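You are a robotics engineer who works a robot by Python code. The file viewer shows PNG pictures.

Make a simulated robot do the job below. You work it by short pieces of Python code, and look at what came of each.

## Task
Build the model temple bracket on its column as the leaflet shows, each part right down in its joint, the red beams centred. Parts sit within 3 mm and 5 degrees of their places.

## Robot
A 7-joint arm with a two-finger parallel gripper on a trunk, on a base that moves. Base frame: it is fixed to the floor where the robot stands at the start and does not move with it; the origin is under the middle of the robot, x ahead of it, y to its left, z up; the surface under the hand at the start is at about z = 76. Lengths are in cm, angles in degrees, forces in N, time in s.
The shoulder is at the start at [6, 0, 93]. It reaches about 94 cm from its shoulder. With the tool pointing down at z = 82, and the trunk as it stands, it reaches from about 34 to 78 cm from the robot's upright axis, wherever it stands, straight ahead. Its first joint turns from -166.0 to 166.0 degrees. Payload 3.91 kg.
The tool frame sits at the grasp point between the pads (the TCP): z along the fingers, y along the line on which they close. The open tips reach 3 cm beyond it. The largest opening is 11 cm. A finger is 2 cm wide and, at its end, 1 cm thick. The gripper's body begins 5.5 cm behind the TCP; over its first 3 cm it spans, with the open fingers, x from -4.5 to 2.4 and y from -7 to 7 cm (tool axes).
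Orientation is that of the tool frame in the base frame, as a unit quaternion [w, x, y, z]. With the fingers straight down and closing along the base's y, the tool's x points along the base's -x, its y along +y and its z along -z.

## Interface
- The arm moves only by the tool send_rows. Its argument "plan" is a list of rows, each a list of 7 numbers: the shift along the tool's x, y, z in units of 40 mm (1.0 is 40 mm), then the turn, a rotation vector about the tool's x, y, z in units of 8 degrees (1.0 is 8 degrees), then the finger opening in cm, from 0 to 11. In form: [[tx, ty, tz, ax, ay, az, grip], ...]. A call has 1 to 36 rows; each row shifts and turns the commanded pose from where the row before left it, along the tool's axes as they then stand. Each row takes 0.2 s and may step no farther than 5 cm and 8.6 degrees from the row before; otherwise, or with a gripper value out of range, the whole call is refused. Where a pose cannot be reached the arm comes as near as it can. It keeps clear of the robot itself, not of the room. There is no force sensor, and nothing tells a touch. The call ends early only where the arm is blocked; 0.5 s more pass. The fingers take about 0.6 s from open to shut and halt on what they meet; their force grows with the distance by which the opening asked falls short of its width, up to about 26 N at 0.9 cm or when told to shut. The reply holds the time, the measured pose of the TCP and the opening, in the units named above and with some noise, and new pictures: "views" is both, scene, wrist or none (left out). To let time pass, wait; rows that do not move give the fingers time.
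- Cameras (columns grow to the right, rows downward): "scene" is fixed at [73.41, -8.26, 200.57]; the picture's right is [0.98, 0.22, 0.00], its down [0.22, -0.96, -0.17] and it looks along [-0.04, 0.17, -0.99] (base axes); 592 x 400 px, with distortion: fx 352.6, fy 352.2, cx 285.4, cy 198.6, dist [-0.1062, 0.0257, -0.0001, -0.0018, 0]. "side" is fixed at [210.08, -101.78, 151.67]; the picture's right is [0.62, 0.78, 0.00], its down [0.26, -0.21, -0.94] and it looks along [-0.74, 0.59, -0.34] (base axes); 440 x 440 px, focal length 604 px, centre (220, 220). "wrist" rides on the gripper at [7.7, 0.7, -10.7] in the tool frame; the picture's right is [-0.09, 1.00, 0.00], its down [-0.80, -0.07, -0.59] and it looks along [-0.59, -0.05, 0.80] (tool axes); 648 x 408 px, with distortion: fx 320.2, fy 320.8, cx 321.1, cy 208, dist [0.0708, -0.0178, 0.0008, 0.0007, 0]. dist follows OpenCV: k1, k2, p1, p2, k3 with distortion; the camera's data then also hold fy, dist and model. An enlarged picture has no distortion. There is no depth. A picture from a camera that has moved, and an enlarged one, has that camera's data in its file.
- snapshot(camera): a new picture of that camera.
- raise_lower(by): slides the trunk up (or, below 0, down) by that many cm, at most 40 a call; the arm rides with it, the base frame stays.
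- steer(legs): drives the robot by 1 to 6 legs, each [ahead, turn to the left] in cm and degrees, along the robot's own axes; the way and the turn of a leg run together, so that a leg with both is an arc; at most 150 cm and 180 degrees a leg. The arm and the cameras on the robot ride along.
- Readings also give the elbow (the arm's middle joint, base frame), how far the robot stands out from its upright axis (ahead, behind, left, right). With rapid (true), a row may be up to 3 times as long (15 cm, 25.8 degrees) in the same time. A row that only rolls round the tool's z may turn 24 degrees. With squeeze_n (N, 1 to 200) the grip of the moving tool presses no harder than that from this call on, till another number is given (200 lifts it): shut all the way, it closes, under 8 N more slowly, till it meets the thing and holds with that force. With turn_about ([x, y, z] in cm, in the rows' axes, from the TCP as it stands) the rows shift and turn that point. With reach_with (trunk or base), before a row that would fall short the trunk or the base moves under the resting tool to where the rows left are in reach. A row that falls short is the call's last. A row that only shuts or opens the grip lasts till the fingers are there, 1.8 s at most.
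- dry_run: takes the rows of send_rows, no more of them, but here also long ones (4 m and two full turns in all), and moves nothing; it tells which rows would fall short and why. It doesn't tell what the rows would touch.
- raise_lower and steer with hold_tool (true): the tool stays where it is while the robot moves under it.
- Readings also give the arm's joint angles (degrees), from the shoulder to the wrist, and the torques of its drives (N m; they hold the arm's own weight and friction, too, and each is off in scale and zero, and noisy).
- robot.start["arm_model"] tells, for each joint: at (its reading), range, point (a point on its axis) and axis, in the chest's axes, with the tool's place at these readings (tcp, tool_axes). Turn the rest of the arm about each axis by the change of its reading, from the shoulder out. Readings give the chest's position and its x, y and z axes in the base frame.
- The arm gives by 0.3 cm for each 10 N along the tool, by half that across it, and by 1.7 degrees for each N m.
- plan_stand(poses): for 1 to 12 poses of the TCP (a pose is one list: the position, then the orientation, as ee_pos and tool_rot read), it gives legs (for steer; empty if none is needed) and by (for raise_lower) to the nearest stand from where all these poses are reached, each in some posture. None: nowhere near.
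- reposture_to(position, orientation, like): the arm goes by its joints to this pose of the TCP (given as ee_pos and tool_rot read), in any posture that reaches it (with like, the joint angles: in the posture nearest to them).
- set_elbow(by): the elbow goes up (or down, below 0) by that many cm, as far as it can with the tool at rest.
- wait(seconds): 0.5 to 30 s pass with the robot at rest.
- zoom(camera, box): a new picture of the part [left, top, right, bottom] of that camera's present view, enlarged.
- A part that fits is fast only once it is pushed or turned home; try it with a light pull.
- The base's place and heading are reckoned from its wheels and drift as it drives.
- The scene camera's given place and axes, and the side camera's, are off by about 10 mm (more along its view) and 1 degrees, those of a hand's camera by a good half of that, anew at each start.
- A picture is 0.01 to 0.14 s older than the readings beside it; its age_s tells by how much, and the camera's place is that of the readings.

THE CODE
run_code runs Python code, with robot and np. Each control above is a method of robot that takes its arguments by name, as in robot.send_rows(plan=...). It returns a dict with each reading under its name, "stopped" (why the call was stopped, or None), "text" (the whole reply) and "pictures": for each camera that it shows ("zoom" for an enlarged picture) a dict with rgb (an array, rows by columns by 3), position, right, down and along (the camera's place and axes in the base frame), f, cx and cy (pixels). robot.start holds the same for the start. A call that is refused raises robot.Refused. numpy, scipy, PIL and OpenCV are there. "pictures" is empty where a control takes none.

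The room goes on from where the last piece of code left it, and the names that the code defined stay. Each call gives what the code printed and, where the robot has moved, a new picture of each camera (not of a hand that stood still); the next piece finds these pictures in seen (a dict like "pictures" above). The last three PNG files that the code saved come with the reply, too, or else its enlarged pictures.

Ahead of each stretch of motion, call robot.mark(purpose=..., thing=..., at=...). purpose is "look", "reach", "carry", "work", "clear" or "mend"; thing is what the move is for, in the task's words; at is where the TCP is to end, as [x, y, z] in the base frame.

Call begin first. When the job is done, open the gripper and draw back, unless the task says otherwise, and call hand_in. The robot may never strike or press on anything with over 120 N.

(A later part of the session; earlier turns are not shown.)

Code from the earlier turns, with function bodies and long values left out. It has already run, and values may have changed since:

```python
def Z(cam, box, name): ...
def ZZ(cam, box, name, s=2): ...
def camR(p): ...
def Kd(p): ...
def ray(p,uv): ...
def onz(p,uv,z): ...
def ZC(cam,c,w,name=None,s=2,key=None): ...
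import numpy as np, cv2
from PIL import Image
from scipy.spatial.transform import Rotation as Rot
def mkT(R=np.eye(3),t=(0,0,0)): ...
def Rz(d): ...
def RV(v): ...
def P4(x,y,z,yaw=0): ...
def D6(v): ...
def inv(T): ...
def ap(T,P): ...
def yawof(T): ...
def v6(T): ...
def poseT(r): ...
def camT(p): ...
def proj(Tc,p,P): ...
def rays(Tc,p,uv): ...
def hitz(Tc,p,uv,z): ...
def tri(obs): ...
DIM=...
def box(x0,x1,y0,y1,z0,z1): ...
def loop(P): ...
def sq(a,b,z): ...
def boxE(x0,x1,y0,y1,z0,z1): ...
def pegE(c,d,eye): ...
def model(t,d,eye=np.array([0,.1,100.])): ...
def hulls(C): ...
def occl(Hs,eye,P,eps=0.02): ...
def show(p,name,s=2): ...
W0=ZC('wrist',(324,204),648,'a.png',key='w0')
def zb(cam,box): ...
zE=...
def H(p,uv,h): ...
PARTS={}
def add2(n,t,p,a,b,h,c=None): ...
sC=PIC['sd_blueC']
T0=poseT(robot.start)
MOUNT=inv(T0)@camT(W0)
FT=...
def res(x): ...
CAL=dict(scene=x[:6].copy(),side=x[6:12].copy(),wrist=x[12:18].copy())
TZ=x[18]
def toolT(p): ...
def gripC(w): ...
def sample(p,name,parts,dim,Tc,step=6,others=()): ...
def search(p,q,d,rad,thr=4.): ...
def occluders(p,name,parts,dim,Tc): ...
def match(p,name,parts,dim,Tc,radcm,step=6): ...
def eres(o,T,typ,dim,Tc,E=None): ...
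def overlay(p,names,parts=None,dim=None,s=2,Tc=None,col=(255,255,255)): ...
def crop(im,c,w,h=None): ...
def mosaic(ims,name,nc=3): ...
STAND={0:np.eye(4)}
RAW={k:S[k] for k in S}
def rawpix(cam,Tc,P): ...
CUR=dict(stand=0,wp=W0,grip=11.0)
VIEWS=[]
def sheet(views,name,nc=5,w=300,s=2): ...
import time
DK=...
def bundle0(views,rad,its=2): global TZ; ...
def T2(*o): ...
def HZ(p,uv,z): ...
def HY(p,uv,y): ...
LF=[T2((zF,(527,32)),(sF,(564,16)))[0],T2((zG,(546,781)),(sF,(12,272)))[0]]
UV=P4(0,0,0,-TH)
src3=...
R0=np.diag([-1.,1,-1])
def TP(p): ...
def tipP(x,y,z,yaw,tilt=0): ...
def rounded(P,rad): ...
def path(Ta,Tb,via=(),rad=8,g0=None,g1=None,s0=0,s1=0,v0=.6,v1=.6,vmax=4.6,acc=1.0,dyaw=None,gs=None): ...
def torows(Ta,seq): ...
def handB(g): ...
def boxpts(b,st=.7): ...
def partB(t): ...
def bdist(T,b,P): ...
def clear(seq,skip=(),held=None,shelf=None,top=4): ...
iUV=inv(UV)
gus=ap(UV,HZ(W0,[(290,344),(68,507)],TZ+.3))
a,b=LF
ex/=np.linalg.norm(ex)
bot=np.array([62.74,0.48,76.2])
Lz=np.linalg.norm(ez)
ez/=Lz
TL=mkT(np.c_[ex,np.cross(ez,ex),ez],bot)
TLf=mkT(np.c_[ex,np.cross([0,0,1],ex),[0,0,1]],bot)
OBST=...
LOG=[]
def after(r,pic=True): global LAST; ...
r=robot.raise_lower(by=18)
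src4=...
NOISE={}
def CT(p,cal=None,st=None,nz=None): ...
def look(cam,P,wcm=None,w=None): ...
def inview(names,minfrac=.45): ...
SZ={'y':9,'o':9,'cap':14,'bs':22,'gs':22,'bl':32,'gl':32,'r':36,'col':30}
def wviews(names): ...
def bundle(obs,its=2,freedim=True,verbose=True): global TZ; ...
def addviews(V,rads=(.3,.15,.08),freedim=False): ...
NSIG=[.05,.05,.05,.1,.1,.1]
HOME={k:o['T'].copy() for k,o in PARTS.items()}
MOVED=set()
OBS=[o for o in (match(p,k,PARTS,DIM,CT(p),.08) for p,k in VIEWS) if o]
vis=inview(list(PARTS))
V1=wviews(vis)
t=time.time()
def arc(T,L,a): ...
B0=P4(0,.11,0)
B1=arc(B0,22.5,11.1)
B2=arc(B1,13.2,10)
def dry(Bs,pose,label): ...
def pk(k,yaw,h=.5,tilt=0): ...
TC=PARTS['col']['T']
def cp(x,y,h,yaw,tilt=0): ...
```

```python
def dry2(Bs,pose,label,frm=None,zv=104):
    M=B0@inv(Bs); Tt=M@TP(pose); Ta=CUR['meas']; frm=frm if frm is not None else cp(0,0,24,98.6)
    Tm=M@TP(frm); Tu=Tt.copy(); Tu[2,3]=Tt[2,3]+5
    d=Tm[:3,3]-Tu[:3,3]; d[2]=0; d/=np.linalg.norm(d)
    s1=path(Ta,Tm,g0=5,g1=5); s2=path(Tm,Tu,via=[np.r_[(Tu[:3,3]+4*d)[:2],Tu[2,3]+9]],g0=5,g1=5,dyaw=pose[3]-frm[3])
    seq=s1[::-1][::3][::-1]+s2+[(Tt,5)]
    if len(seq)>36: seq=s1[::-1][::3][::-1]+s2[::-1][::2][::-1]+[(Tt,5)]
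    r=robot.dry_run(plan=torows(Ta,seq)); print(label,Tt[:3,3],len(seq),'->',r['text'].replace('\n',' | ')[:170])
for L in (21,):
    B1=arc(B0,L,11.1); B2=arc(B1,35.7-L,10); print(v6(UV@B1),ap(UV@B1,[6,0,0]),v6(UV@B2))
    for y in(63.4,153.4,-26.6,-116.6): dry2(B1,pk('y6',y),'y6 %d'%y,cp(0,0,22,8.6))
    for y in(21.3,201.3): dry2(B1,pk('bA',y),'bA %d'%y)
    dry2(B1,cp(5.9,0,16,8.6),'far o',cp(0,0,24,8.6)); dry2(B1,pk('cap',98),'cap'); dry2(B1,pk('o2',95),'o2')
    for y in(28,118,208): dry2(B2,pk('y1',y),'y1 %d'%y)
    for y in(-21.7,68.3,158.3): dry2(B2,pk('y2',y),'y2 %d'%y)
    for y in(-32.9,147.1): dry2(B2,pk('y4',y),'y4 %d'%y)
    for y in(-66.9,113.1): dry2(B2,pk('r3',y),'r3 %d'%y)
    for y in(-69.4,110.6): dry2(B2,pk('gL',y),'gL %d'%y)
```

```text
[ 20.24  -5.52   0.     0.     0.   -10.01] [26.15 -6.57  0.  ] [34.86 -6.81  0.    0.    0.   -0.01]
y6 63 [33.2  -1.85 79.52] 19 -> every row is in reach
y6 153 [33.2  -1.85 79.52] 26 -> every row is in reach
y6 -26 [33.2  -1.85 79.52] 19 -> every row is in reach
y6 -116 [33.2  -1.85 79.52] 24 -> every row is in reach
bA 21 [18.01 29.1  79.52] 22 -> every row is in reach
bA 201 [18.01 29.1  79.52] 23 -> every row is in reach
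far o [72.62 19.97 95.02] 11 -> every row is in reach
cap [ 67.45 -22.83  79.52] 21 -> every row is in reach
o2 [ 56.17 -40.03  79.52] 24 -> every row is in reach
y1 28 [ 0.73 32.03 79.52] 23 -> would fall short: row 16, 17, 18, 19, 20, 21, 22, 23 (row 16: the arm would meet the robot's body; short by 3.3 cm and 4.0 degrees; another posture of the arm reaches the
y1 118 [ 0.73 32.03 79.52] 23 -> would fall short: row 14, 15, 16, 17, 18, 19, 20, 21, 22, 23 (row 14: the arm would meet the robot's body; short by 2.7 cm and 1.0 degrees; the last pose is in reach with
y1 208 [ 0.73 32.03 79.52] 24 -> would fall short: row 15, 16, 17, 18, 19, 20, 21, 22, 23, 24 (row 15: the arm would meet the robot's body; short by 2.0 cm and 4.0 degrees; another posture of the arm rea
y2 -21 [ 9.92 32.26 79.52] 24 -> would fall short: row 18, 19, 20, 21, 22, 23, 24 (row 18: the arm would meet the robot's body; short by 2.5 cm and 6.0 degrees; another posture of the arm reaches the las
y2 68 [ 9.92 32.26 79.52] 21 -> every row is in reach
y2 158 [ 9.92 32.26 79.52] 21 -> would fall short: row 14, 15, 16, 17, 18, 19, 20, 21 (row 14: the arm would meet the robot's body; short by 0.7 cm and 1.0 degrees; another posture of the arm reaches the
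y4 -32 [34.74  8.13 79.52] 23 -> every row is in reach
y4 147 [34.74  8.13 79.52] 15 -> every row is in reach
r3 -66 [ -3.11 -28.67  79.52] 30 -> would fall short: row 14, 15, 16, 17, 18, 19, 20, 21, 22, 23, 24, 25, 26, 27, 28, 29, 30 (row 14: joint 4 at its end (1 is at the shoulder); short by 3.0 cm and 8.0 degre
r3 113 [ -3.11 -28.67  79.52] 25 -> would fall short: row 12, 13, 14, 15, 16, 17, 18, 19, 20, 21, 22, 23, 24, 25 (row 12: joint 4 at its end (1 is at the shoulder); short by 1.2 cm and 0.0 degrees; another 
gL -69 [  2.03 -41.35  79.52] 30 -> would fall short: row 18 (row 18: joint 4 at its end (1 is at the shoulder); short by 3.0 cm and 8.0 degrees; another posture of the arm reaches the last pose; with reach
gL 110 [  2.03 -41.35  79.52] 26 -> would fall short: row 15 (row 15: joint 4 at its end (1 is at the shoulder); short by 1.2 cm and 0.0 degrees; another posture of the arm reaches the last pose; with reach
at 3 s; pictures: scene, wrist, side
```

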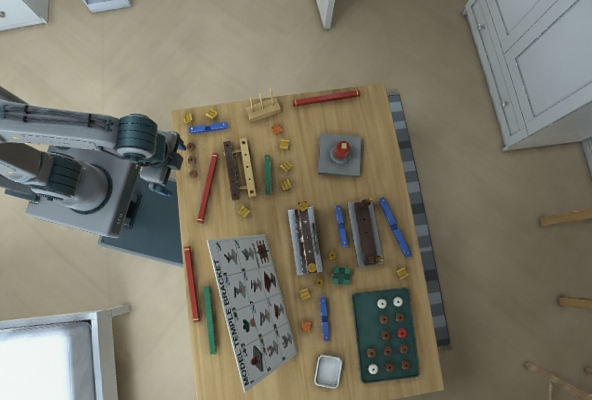

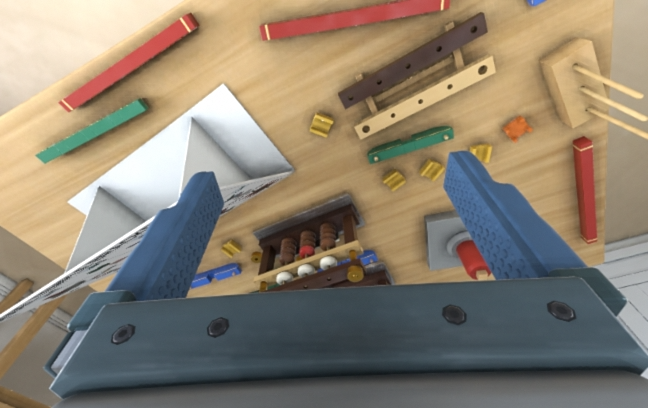

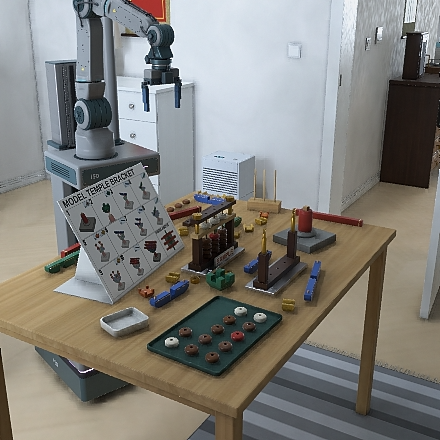

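```python
def dry3(Bs,pose,label,via,frm=None,n=170):
    M=B0@inv(Bs); Tt=M@TP(pose); Ta=CUR['meas']; frm=frm if frm is not None else cp(0,0,24,98.6)
    Tm=M@TP(frm); Tu=Tt.copy(); Tu[2,3]=Tt[2,3]+5
    s1=path(Ta,Tm,g0=5,g1=5); s2=path(Tm,Tu,via=[ap(M@iUV,v) for v in via],g0=5,g1=5,dyaw=pose[3]-frm[3],rad=15)
    seq=s1[::-1][::4][::-1]+s2+[(Tt,5)]
    if len(seq)>36: seq=s1[::-1][::4][::-1]+s2[::-1][::2][::-1]+[(Tt,5)]
    r=robot.dry_run(plan=torows(Ta,seq)); tx=r['text'].replace('\n',' | ')
    import re; m=re.search(r'row (\d+)',tx)
    print(label,len(seq),'->',re.sub(r'(, \d+)+','..',tx)[:n], seq[int(m.group(1))-1][0][:3,3] if m else '')
for y in(28,118,208):
    dry3(B2,pk('y1',y),'y1 low %d'%y,[(60,20,99),(45,27,88)])
    dry3(B2,pk('y1',y),'y1 wide %d'%y,[(65,32,100),(38,36,92)])
for y in(-21.7,68.3,158.3):
    dry3(B2,pk('y2',y),'y2 low %d'%y,[(65,20,99),(50,27,88)])
    dry3(B2,pk('y2',y),'y2 wide %d'%y,[(65,32,100),(47,34,92)])
for y in(-66.9,113.1): dry3(B2,pk('r3',y),'r3 %d'%y,[(70,-36,108),(33,-45,108),(32,-38,90)])
for y in(-69.4,110.6): dry3(B2,pk('gL',y),'gL %d'%y,[(70,-36,108),(37,-48,108)])
hd=ZZ('side',[30,0,200,200],'a.png')
```

```text
y1 low 28 22 -> every row is in reach 
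y1 wide 28 24 -> every row is in reach 
y1 low 118 22 -> would fall short: row 22 (row 22: the arm would meet the robot's body; short by 4.1 cm and 0.0 degrees; the last pose is in reach with the trunk moved by -5.0 cm; with re [ 0.73 32.03 79.52]
y1 wide 118 24 -> would fall short: row 24 (row 24: the arm would meet the robot's body; short by 4.1 cm and 0.0 degrees; the last pose is in reach with the trunk moved by -5.0 cm; with re [ 0.73 32.03 79.52]
y1 low 208 23 -> every row is in reach 
y1 wide 208 24 -> every row is in reach 
y2 low -21 23 -> every row is in reach 
y2 wide -21 24 -> every row is in reach 
y2 low 68 20 -> every row is in reach 
y2 wide 68 22 -> every row is in reach 
y2 low 158 20 -> every row is in reach 
y2 wide 158 22 -> every row is in reach 
r3 -66 31 -> every row is in reach 
r3 113 30 -> every row is in reach 
gL -69 31 -> every row is in reach 
gL 110 29 -> every row is in reach
at 3 s; pictures: scene, wrist, side, a.png
```

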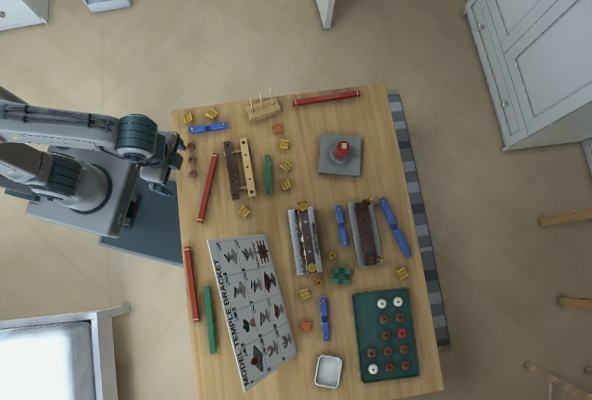

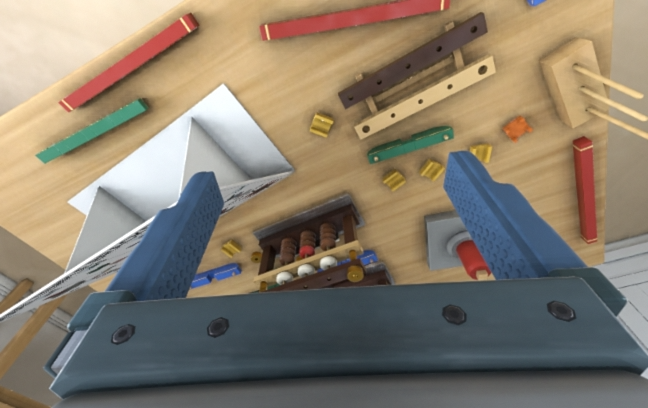

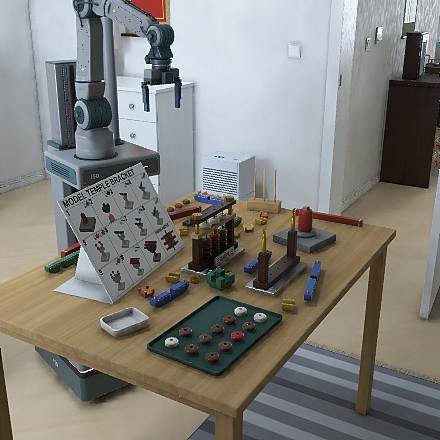

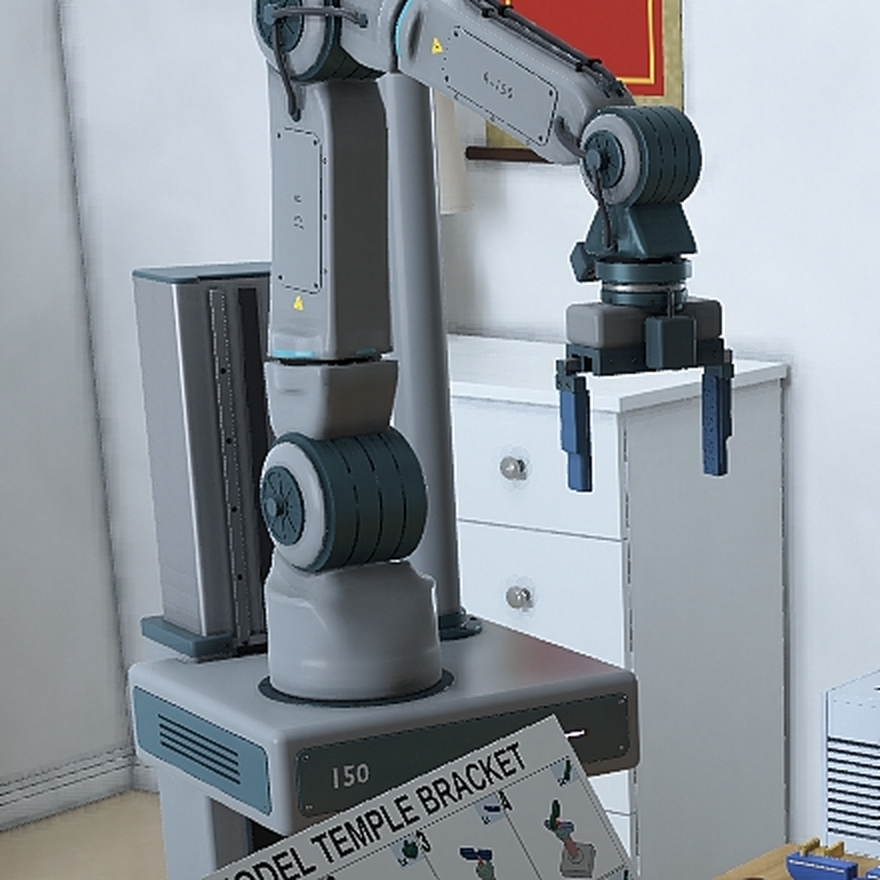

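```python
hd['cam']='side'; print(HZ(hd,[(637,674),(275,742),(130,668),(455,625)],94.7))
SHELF=(-12,18.2,-12.8,21,-24.6,-16.2)
src3=src3.replace("(-12,18,-12.8,12.8,-24.6,-16.2)","SHELF"); exec(src3)
robot.mark(purpose='reach',thing='green cap block',at=[91.3,-7.3,80.2])
r=robot.steer(legs=[[21,11.1]])
CUR['stand']=1; STAND[1]=np.eye(4); after(r); print(r['text'])
```

```text
[[ 17.24  21.45  94.7 ]
 [ 18.72 -13.49  94.7 ]
 [-11.25 -12.77  94.7 ]
 [ -8.95  18.17  94.7 ]]
t 4.7 stopped None ee [59.02, 17.43, 119.42] grip 11.01 q [-4.0, -3.3, 8.5, 114.7, 0.5, 68.6, 12.4] chest [20.6, 1.97, 110.96]
time_s: 4.7
ee_pos: [59.02, 17.43, 119.42]
tool_rot: [0.0, -0.093, 0.996, 0.0]
grip_width: 11.01
joint angles: [-4.0, -3.3, 8.5, 114.7, 0.5, 68.6, 12.4]
joint torques: [-0.15, -8.79, -1.37, -6.52, -0.18, 0.02, -0.04]
elbow: [27.86, 3.88, 148.88]
trunk travel left (down, up): [-55.5, 5.5]
robot x, y, heading: [20.28, 2.33, 10.7]
stands out: [45.4, 25.0, 25.8, 25.8]
chest position: [20.6, 1.97, 110.96]
chest axes: [[0.9825, 0.1862, -0.0004], [-0.1862, 0.9825, -0.0002], [0.0003, 0.0002, 1.0]]
at 5 s; pictures: scene, wrist, side
```

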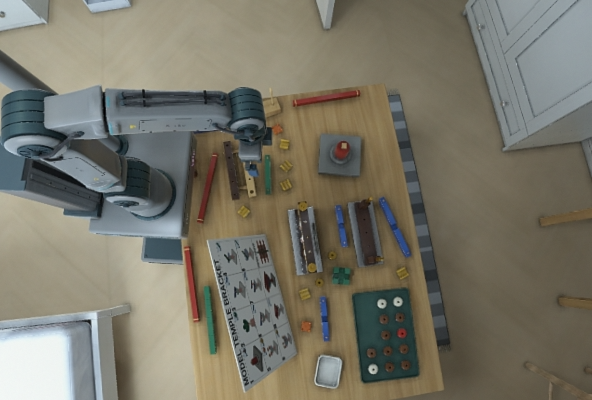

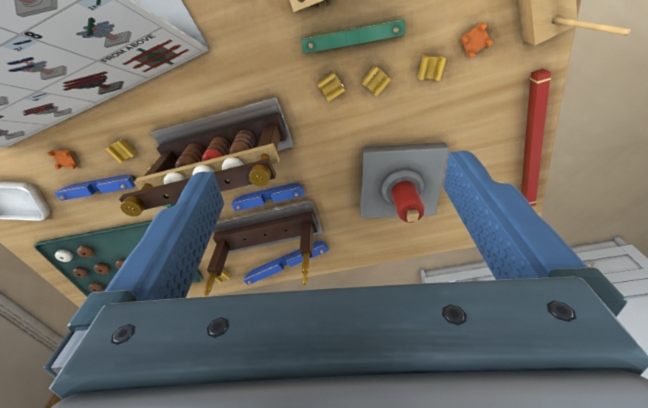

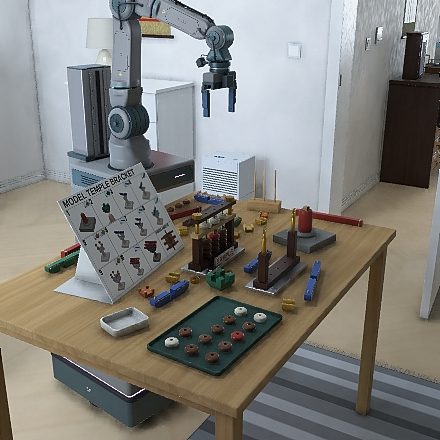

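```python
vis=[k for k in inview(list(PARTS)) if k not in('y8','cap')]; print(vis)
V2=wviews(vis); addviews(V2,(.8,.5,.3,.15,.1),True); print(v6(STAND[1]),NOISE,CAL); print({k:round(float(v),3) for k,v in DIM.items()})
mosaic([overlay(p,[k],s=1) for p,k in V2 if k in('col','gS','y4','bB','o2','o1')],'a.png',2)
# rectified leaflet from the side camera
res_=30; gx,gz=np.meshgrid(np.arange(0,41.7,1/res_),np.arange(Lz,0,-1/res_)); G=ap(TL,np.stack([41.6-gx,0*gx,gz],-1).reshape(-1,3))
out=np.zeros(gx.shape+(3,),np.float32); wt=np.zeros(gx.shape,np.float32)
for cx_ in(90,125,160):
  for cy_ in(195,235,275):
    p=ZC('side',(cx_,cy_),56); p['cam']='side'; uv=(proj(CT(p),p,G)-.5).reshape(gx.shape+(2,)).astype(np.float32)
    m=((uv>3)&(uv<436)).all(-1); out+=cv2.remap(p['rgb'],uv[...,0],uv[...,1],cv2.INTER_CUBIC)*m[...,None]; wt+=m
Image.fromarray(np.clip(out/np.maximum(wt,1)[...,None]*1.7,0,255).astype(np.uint8)).save('b.png')
```

```text
['o1', 'y3', 'gS', 'y4', 'y5', 'r2', 'col', 'bB', 'bL', 'y7', 'bC', 'o2']
res 0.017 TZ 75.99 wrist [-0.43 -0.71 -0.07 -0.52  0.07  0.18] sd [0.04 0.03 0.05 0.06 0.1  0.11 0.07]
[('o1', 0.007), ('y3', 0.012), ('gS', 0.009), ('y4', 0.011), ('y5', 0.011), ('r2', 0.007), ('col', 0.03), ('bB', 0.011), ('bL', 0.01), ('y7', 0.019), ('bC', 0.006), ('o2', 0.012)]
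[ 0.05 -0.1  -0.   -0.    0.    0.11] {0: array([ 0.05, -0.02, -0.06, -0.04, -0.01, -0.01]), 1: array([-0.03, -0.01,  0.02,  0.02, -0.06,  0.02]), 2: array([-0.  , -0.  ,  0.01,  0.02,  0.02, -0.  ])} {'scene': array([-0.08, -0.  ,  0.51,  1.08, -0.55, -0.44]), 'side': array([ 0.16,  0.19,  1.11, -0.63, -0.19, -0.4 ]), 'wrist': array([-0.43, -0.71, -0.07, -0.52,  0.07,  0.18])}
{'W': 1.785, 'H': 2.562, 'nw': 1.808, 'Ls': 14.527, 'Ll': 22.472, 'Lg': 22.5, 'Lgs': 14.521, 'ps': 5.974, 'pl': 9.96, 'pg': 5.974, 'ph': 0.77, 'pr': 0.288, 'ch': 0.15, 'eh': 1.1, 'el': 2.2, 'yS': 3.1, 'yL': 3.087, 'yB': 2.291, 'y1': 0.727, 'y2': 1.264, 'y3': 1.964, 'yc': 1.785, 'oS': 3.08, 'oc': 1.892, 'o3': 2.017, 'cS': 5.551, 'cB': 3.997, 'c1': 1.169, 'c2': 2.349, 'c3': 3.757, 'cc': 1.875, 'rL': 25.817, 'rW': 1.71, 'rH': 2.135, 'rs': 0.8, 'B': 14.877, 'Bh': 2.404, 'tS': 1.595, 't0': 10.967, 't1': 12.236, 'cr': 2.269}
at 5 s; pictures: a.png, b.png
```

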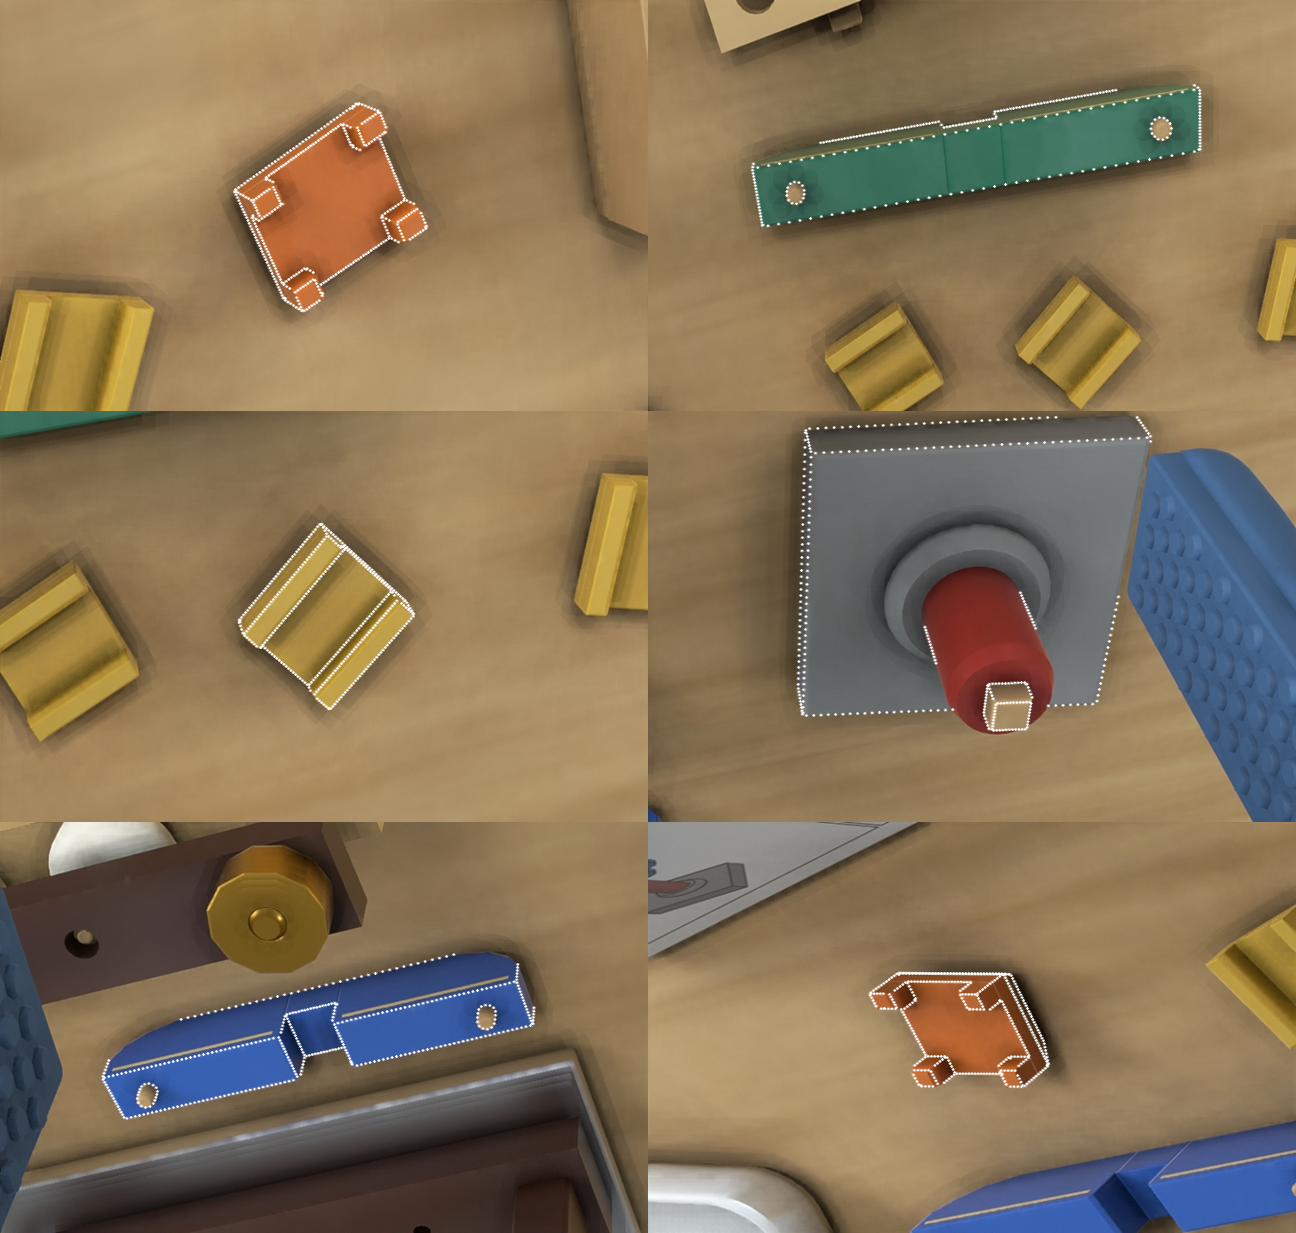

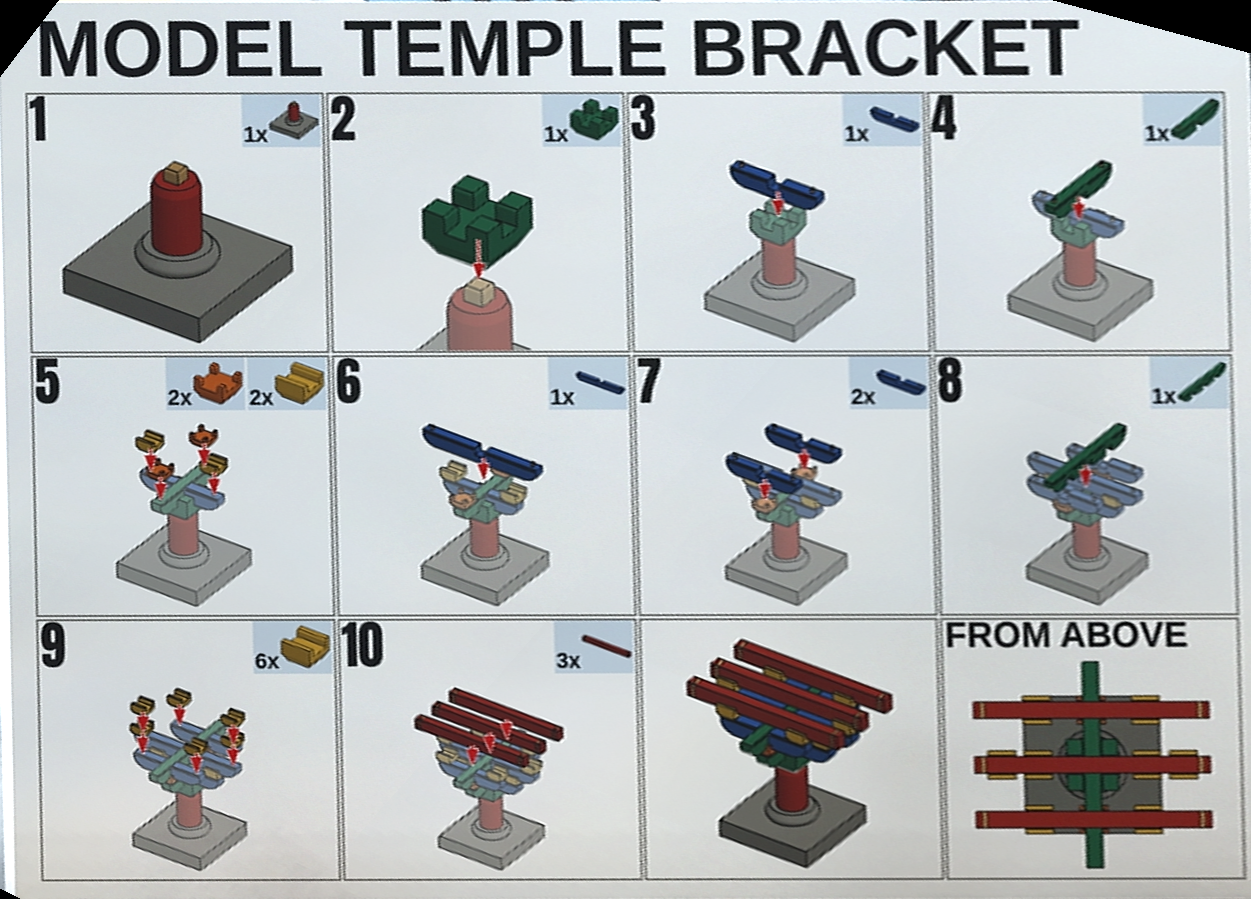

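```python
src5=r'''
def baseT():
    x,y,h=LAST['robot x, y, heading']; return STAND[CUR['stand']]@P4(x,y,LAST['chest position'][2],h)
def cmdW(): return STAND[CUR['stand']]@CUR['cmd']
def measW(): return STAND[CUR['stand']]@CUR['meas']
def check(seq,skip=(),held=None,top=5):
    print('rows',len(seq),'clear',clear(seq,skip,held,baseT(),top))
    r=robot.dry_run(plan=torows(cmdW(),seq)[:36]); print(r['text'][:400]); return 'every row' in r['text']
def go(seq,**kw):
    rows=torows(cmdW(),seq); r=robot.send_rows(plan=rows,**kw)
    CUR['cmd']=inv(STAND[CUR['stand']])@seq[-1][0]; CUR['g']=seq[-1][1]; after(r)
    print('meas-cmd (tool axes)',v6(inv(CUR['cmd'])@CUR['meas']).round(3),'tq',r['joint torques'])
    if r['stopped'] or 'short' in r['text']: print(r['text'])
    return r
def lvl(T):
    y=np.degrees(np.arctan2(T[1,1],T[0,1]))-90; return TP([*T[:3,3],y])
def up(T,h): return P4(0,0,h)@T
def grasp(k,yaw,h,off=0,tilt=0):
    T=PARTS[k]['T']; c=ap(T,[off,0,h]); y=yawof(T); y+=90*np.round((yaw-y)/90); return TP(tipP(*c,y,tilt))
'''
open('tk5.py','w').write(src5); exec(src5)
CUR['cmd']=lvl(CUR['meas']); CUR['g']=11.
G=grasp('cap',98,1.0); Hv=up(G,4.2)
seq=path(cmdW(),Hv,via=[np.r_[G[:2,3],110]],rad=[(25,14)],g0=11,g1=8,s1=14,v0=1,v1=.8)
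check(seq+[(G,8)],skip=['cap'])
```

```text
rows 19 clear [('sampleBase', (0.5, 18)), ('frame', (2.7, 18)), ('sample', (3.1, 18)), ('postS', (3.5, 18)), ('bC', (6.2, 18))]
every row is in reach
at 5 s; pictures: scene, wrist, side
```

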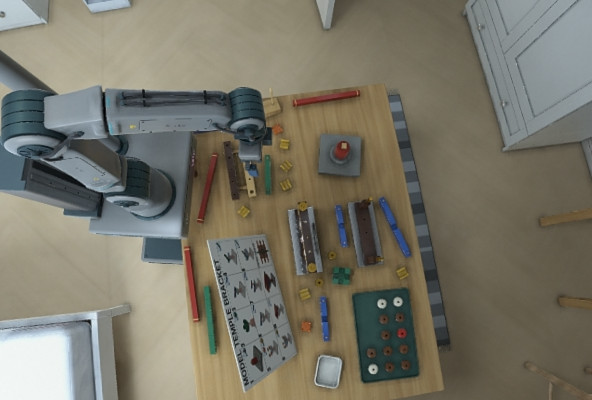

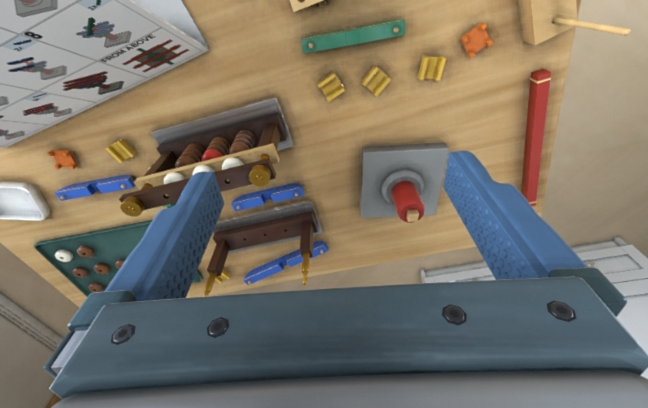

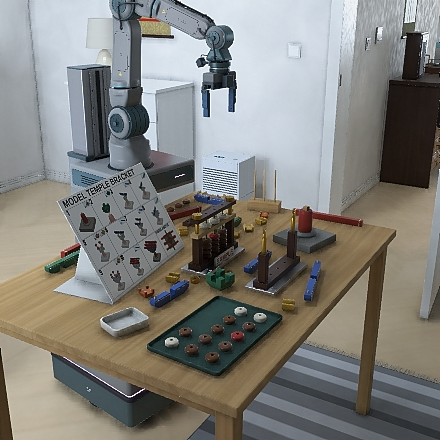

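```python
OBST=[o for o in OBST if o[0]!='sampleBase']+[('sampleBase',iUV,(68,76.6,-37.4,-14.7,76,77)),('sampleBase',iUV,(70,75.4,-37.2,-14.9,76,80))]
seq=path(cmdW(),Hv,via=[np.r_[G[:2,3],110]],rad=[(25,14)],g0=11,g1=7.2,s1=14,v0=1,v1=.8)
robot.mark(purpose='reach',thing='green cap block',at=G[:3,3].tolist())
r=go(seq)
vis=inview(list(PARTS),.4); print(vis)
V3=wviews(vis)
mosaic([overlay(p,[k],s=1) for p,k in V3],'a.png',2)
```

```text
t 8.7 stopped None ee [91.42, -7.57, 84.34] grip 7.32 q [24.3, 65.4, 8.4, 63.6, -9.8, 51.7, -101.9] chest [20.59, 1.95, 110.96]
meas-cmd (tool axes) [ 0.04  0.   -0.08 -0.09  0.24 -0.21] tq [-0.35, -26.13, -0.22, -5.24, -0.25, -0.12, 0.03]
['cap', 'y8']
at 9 s; pictures: scene, wrist, side, a.png
```

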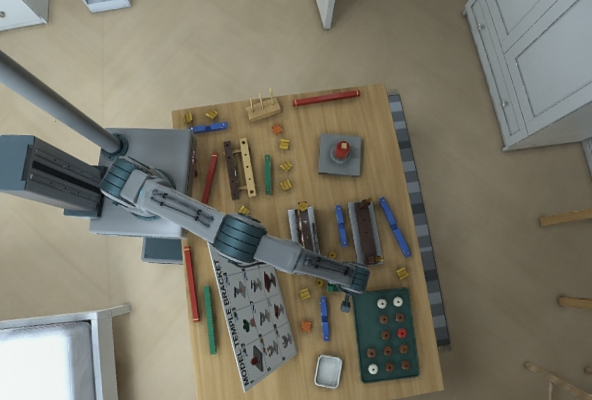

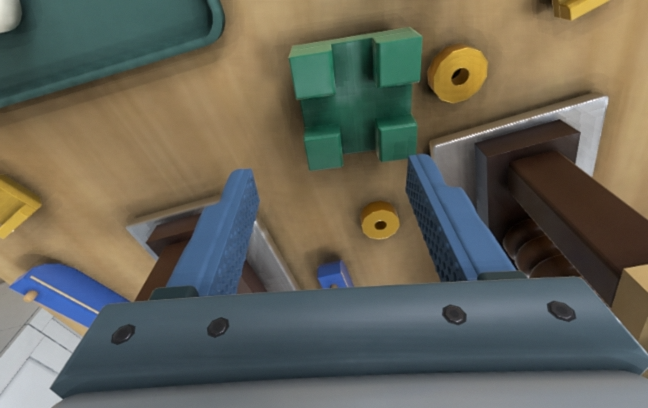

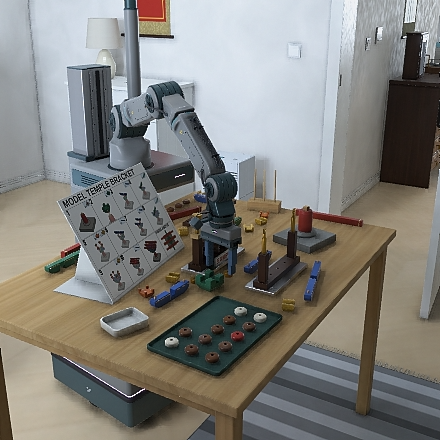

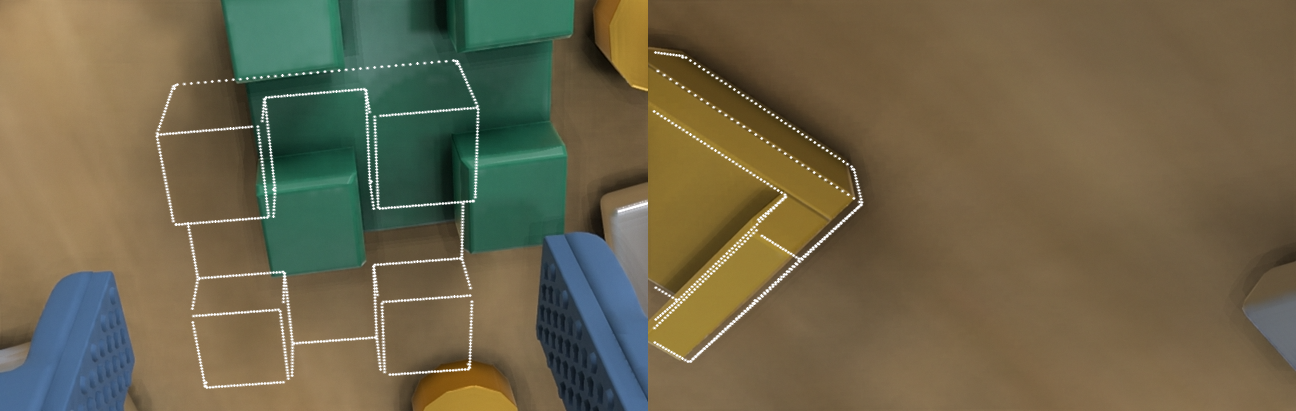

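```python
src6=r'''
def fit(name,views,dofs=(0,1,5),rads=(.3,.15,.08,.06),prior=None,parts=None,verbose=True):
    parts=parts or PARTS; o=parts[name]; T00=o['T'].copy()
    prior=np.array(prior if prior is not None else [2,2,2,20,20,20.])
    for rad in rads:
        obs=[m for m in(match(p,name,parts,DIM,CT(p),rad,5) for p in views) if m]
        if not obs: print(name,'no edges'); return None
        Tcs=[CT(m['p']) for m in obs]
        for it in range(3):
            A=np.zeros((len(dofs),)*2); b=np.zeros(len(dofs)); med=[]
            for m,Tc in zip(obs,Tcs):
                E=model(o['t'],DIM,ap(inv(o['T']),Tc[:3,3]))[1]; r=eres(m,o['T'],o['t'],DIM,Tc,E)
                J=np.array([(eres(m,o['T']@D6(1e-3*np.eye(6)[j]),o['t'],DIM,Tc,E)-r)/1e-3 for j in dofs]).T
                sg=max(.5,.015*m['sc']); c=max(sg,rad*m['sc']*.25); w=m['w']/(1+(r/c)**2)/sg**2*min(1,40/len(r))
                A+=J.T@(J*w[:,None]); b-=J.T@(w*r); med.append(round(float(np.median(abs(r))/m['sc']),3))
            v=v6(inv(T00)@o['T'])[list(dofs)]; s=prior[list(dofs)]; A+=np.diag(1/s**2); b-=v/s**2
            d=np.zeros(6); d[list(dofs)]=np.linalg.solve(A,b); o['T']=o['T']@D6(d)
    sd=np.sqrt(np.diag(np.linalg.inv(A)))
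    if verbose: print(name,'moved',v6(inv(T00)@o['T']).round(3),'sd',sd.round(3),'res',med,'n',[len(m['t']) for m in obs])
    return o['T']
'''
open('tk6.py','w').write(src6); exec(src6)
pw=look('wrist',ap(PARTS['cap']['T'],[-1.3,-2.3,1.5]),20)
full=look('wrist',G[:3,3],w=648)
Tc=CT(full); K,d=Kd(RAW['wrist']); n=cv2.undistortPoints(np.array([[290,59],[422,35],[416,151],[309,168]],float).reshape(-1,1,2),K,d).reshape(-1,2)
q=hitz(Tc,full,n*full['f']+[full['cx'],full['cy']],TZ+3.76); print(q,q.mean(0))
MOVED.add('cap'); c=q.mean(0); PARTS['cap']['T']=P4(c[0],c[1],TZ,8)
fit('cap',[pw],rads=(.4,.2,.1,.06)); print(v6(PARTS['cap']['T']),v6(HOME['cap']))
ps=zb('side',[135,235,245,325]); ps['cam']='side'
Image.fromarray(overlay(pw,['cap'])).save('a.png')
Image.fromarray(overlay(ps,['cap','y7','bC','o2'])).save('b.png')
```

```text
[[ 93.58 -12.43  79.75]
 [ 88.21 -13.57  79.75]
 [ 87.21  -8.45  79.75]
 [ 92.61  -7.2   79.75]] [ 90.4  -10.41  79.75]
cap moved [-0.01  0.16  0.    0.    0.    2.7 ] sd [0.01 0.01 0.11] res [0.018] n [381]
[ 90.37 -10.25  75.99   0.     0.    10.7 ] [91.54 -7.4  75.99  0.    0.    7.99]
at 9 s; pictures: a.png, b.png
```

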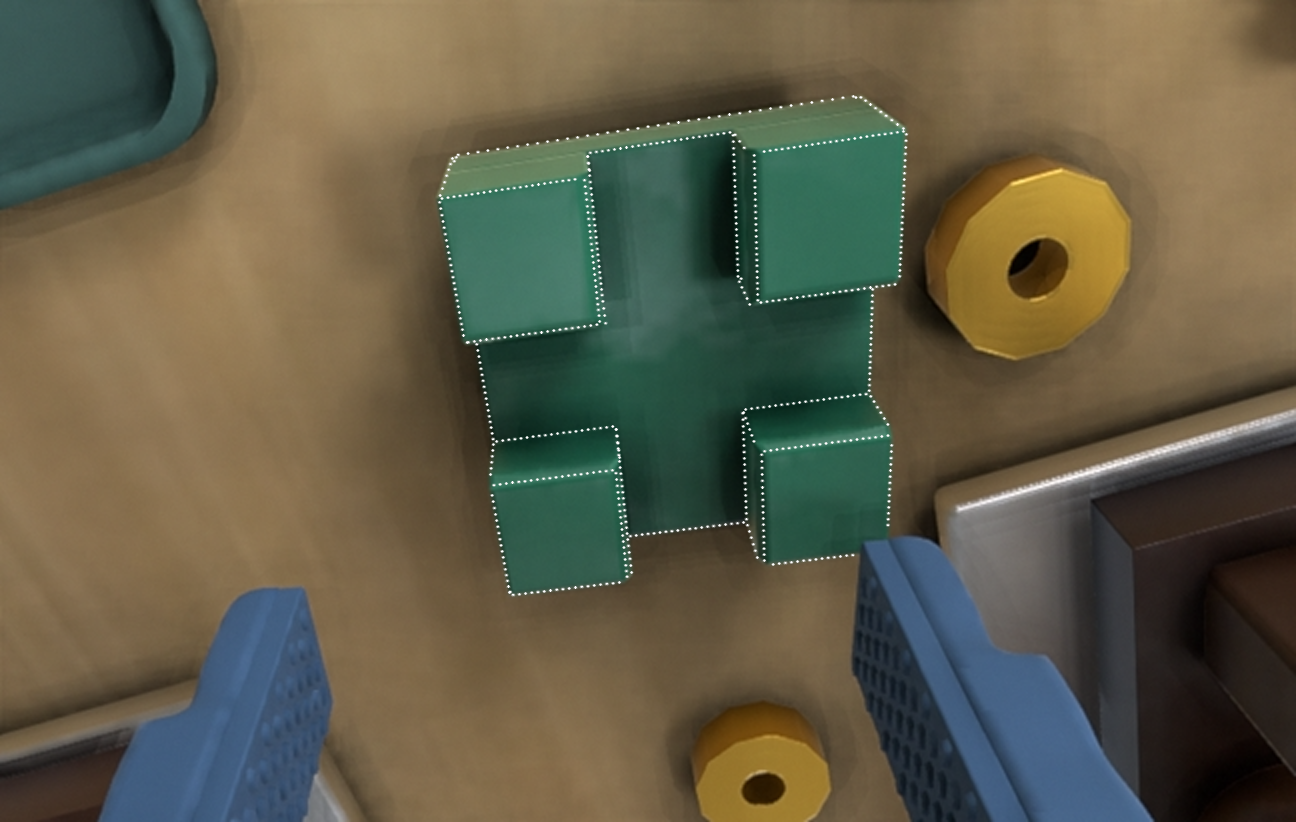

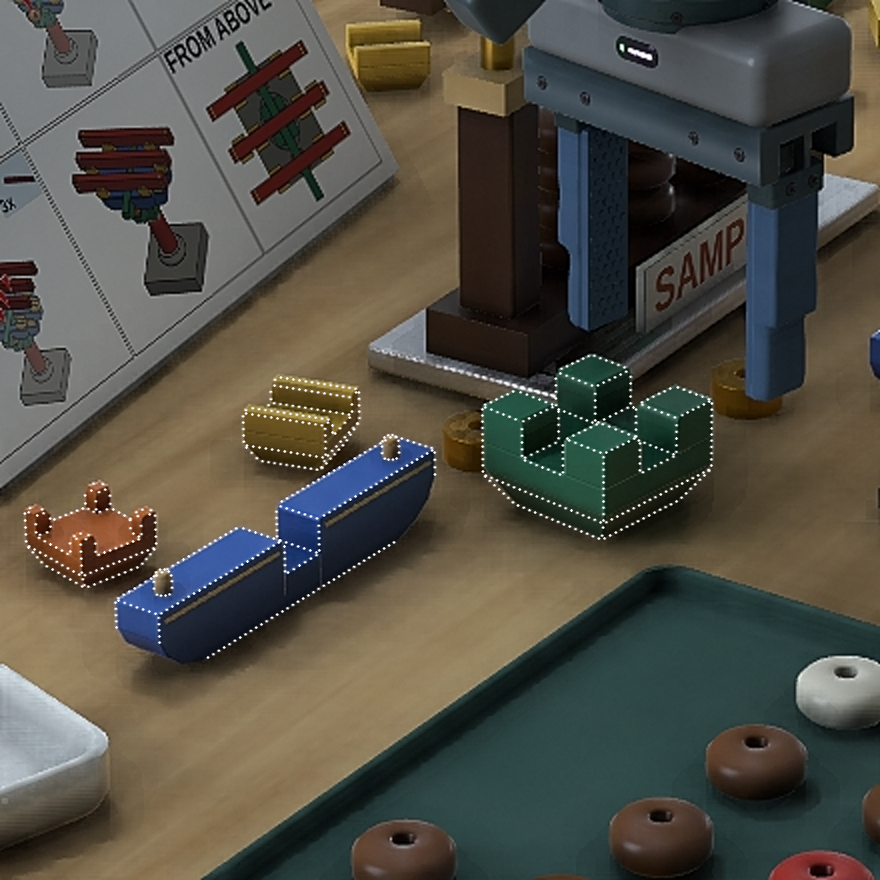

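```python
sOld=sC  # not used
X,e=T2((pw,(1038,268)),(zE,(414,225))); print(X,e, ap(inv(PARTS['cap']['T']),X))
print(ap(inv(PARTS['cap']['T']),HZ(pw,[(947,272),(1131,255),(1012,183)],X[2])))
OBST+=[('nut',P4(X[0],X[1],0),(-1.35,1.35,-1.35,1.35,76,X[2]))]
G=grasp('cap',98,1.3)
seq=path(cmdW(),G,via=[np.r_[G[:2,3],cmdW()[2,3]]],rad=[(2.5,1.2)],g0=7.2,g1=6.7,s1=3,v0=.6,v1=.5,vmax=1.6,acc=.5)
check(seq,skip=['cap']); print(clear(seq,top=2)); print([ (s[0][:3,3].round(2)) for s in seq])
```

```text
[ 84.97 -11.31  76.91] [0.05 0.05] [-5.51 -0.04  0.92]
[[-4.2  -0.2   0.92]
 [-6.88 -0.09  0.92]
 [-5.03 -1.33  0.92]]
rows 6 clear [('nut', (0.4, 5)), ('sample', (1.6, 5)), ('sampleBase', (3.0, 5)), ('bC', (3.5, 5)), ('frame', (4.2, 0))]
every row is in reach
[('nut', (0.4, 5)), ('cap', (0.6, 5))]
[array([91.26, -8.1 , 84.18]), array([90.82, -9.16, 84.07]), array([ 90.39, -10.2 ,  83.3 ]), array([ 90.37, -10.25,  81.93]), array([ 90.37, -10.25,  80.91]), array([ 90.37, -10.25,  80.29])]
at 9 s; pictures: scene, wrist, side
```

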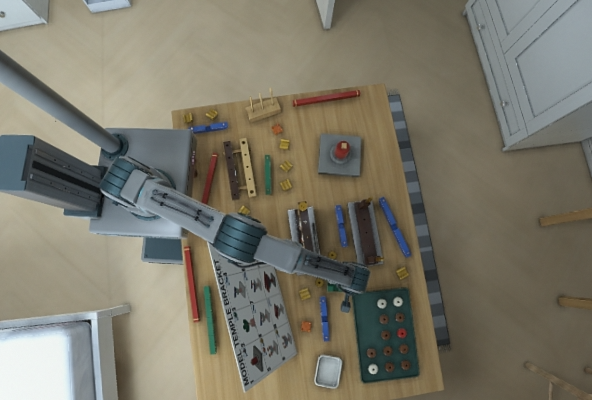

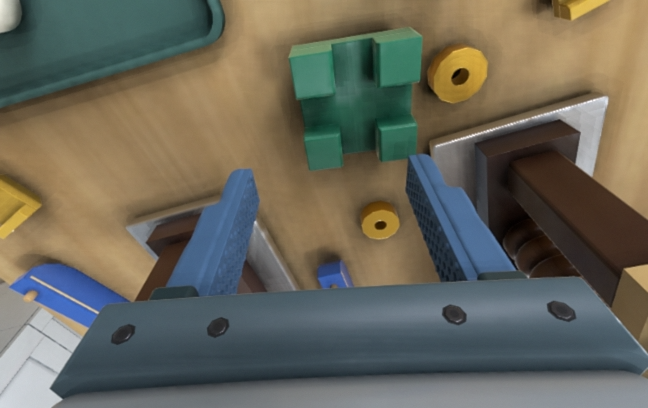

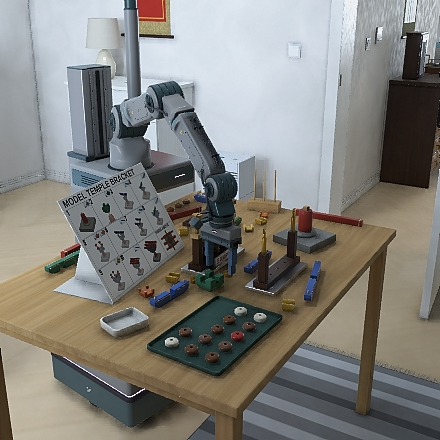

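```python
robot.mark(purpose='reach',thing='green cap block',at=G[:3,3].tolist())
r=go(seq+[(G,6.7),(G,0)],squeeze_n=16)
pw=look('wrist',ap(PARTS['cap']['T'],[0,0,2]),16)
fit('cap',[pw]); print('in hand',v6(inv(measW()@mkT(R0))@PARTS['cap']['T']))
Image.fromarray(overlay(pw,['cap'])).save('a.png')
```

```text
t 10.9 stopped None ee [90.3, -10.36, 80.35] grip 5.57 q [27.2, 68.6, 8.9, 63.7, -11.1, 48.4, -106.4] chest [20.58, 1.95, 110.96]
meas-cmd (tool axes) [ 0.06 -0.01 -0.07 -0.16  0.27 -0.07] tq [-0.22, -25.74, 0.22, -5.09, -0.19, -0.16, -0.02]
cap moved [ 0.   -0.1   0.    0.    0.   -0.08] sd [0.01 0.01 0.11] res [0.016] n [398]
in hand [ -0.01  -0.    -4.37   0.08  -0.33 -90.14]
at 11 s; pictures: scene, wrist, side, a.png
```

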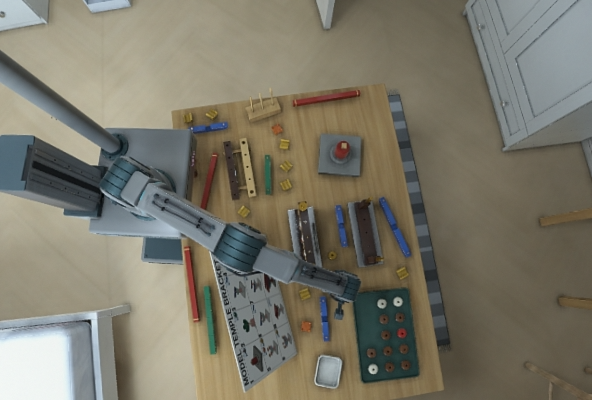

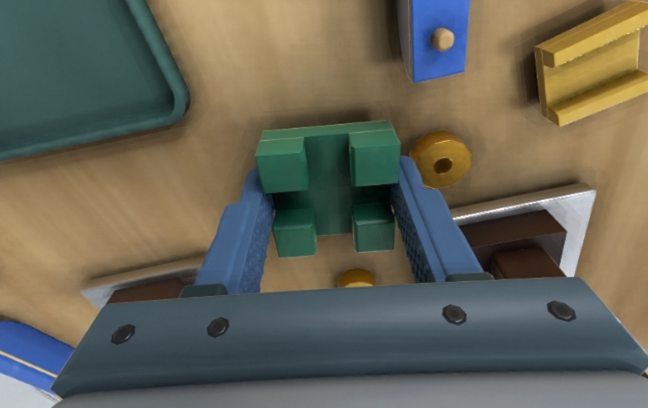

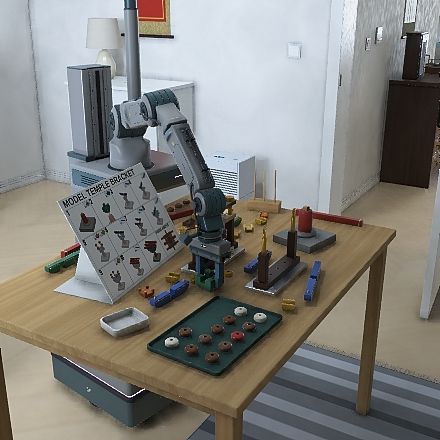

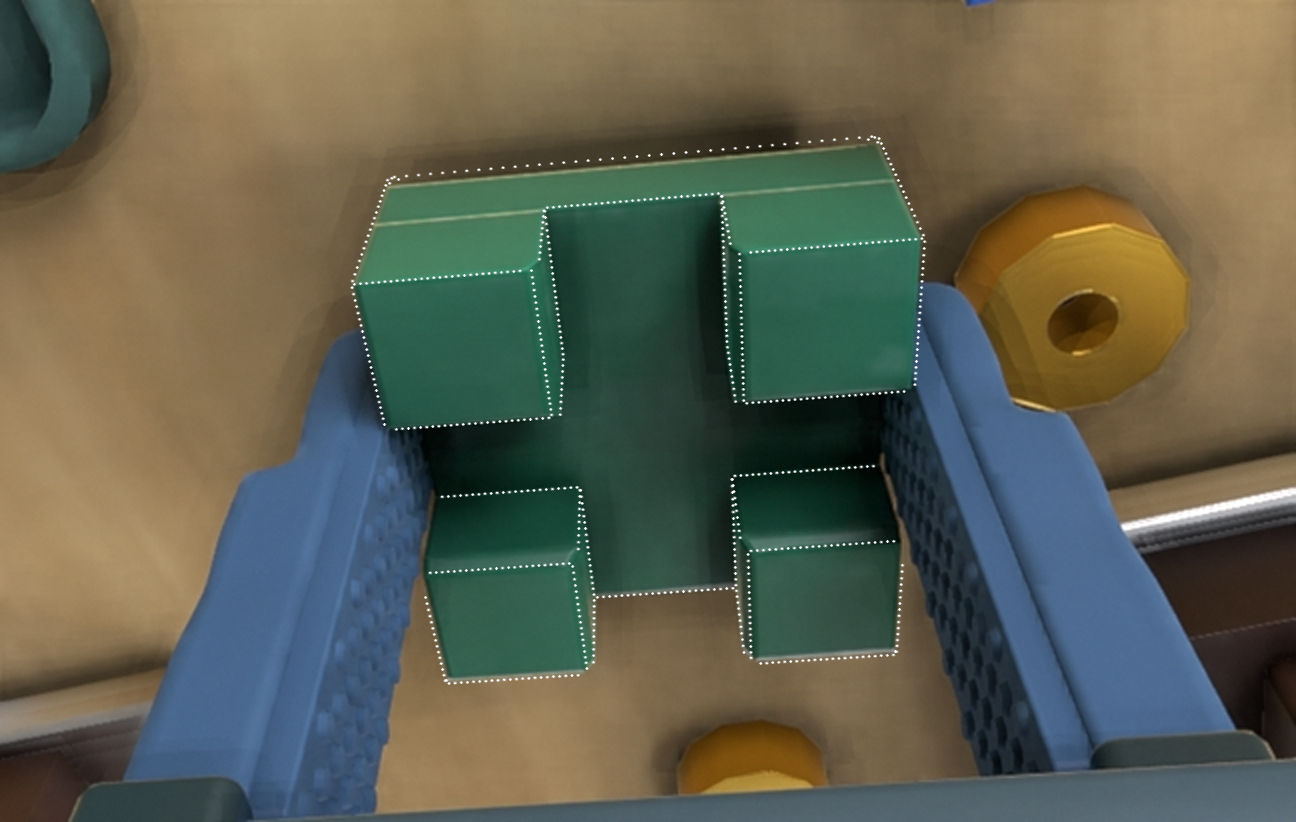

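```python
HELD=None
def take(k):
    global HELD
    MOVED.add(k); HELD=[k,inv(measW())@PARTS[k]['T']]
def slot(k,x,y,h,yaw,toolyaw,ref=None):
    """world pose of part k at column coordinates; picks the symmetric turn that suits the wanted hand yaw"""
    ref=PARTS['col']['T'] if ref is None else ref
    sym=90 if PARTS[k]['t'] in('cap','o') else 180; best=None
    for a in range(0,360,sym):
        Tp=ref@P4(x,y,h,yaw+a); Tt=Tp@inv(HELD[1]); yy=np.degrees(np.arctan2(Tt[1,1],Tt[0,1]))-90; e=abs((yy-toolyaw+180)%360-180)
        if best is None or e<best[0]: best=(e,Tp,Tt)
    return best[1],best[2]
def ERR(): return inv(CUR['cmd'])@CUR['meas']
take('cap')
Tp,Tt=slot('cap',0,0,DIM['t0'],0,98); Hv=up(Tt@inv(ERR()),2.3)
c=cmdW()[:3,3]
seq=path(cmdW(),Hv,via=[np.r_[c[:2],98],np.r_[Hv[:2,3],98]],rad=[(9,12),(12,4)],g0=0,g1=0,s0=5,s1=4,v0=.8,v1=.7)
if check(seq,held=HELD):
    robot.mark(purpose='carry',thing='green cap block',at=Tt[:3,3].tolist())
    r=go(seq)
    PARTS['cap']['T']=measW()@HELD[1]
    pw=look('wrist',ap(PARTS['cap']['T'],[0,0,2]),16); pc=look('wrist',ap(PARTS['col']['T'],[0,0,5]),40); ps=look('side',ap(PARTS['col']['T'],[0,0,12]),12)
    mosaic([overlay(pw,['cap'],s=1),overlay(pc,['col'],s=1)],'a.png',2); Image.fromarray(overlay(ps,['cap','col'])).save('b.png')
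```

```text
rows 17 clear [('col/held', (1.0, 16)), ('nut/held', (1.2, 0)), ('sample', (1.6, 2)), ('bC/held', (1.8, 0)), ('sampleBase/held', (2.3, 0))]
every row is in reach
t 14.9 stopped None ee [82.45, 34.77, 93.62] grip 5.57 q [-13.4, 54.3, 9.9, 69.6, -9.7, 56.6, -63.3] chest [20.58, 1.97, 110.98]
meas-cmd (tool axes) [ 0.09  0.06 -0.03  0.11  0.11 -0.03] tq [0.02, -25.31, 0.21, -5.94, -0.15, -0.04, -0.02]
at 15 s; pictures: scene, wrist, side, a.png, b.png
```

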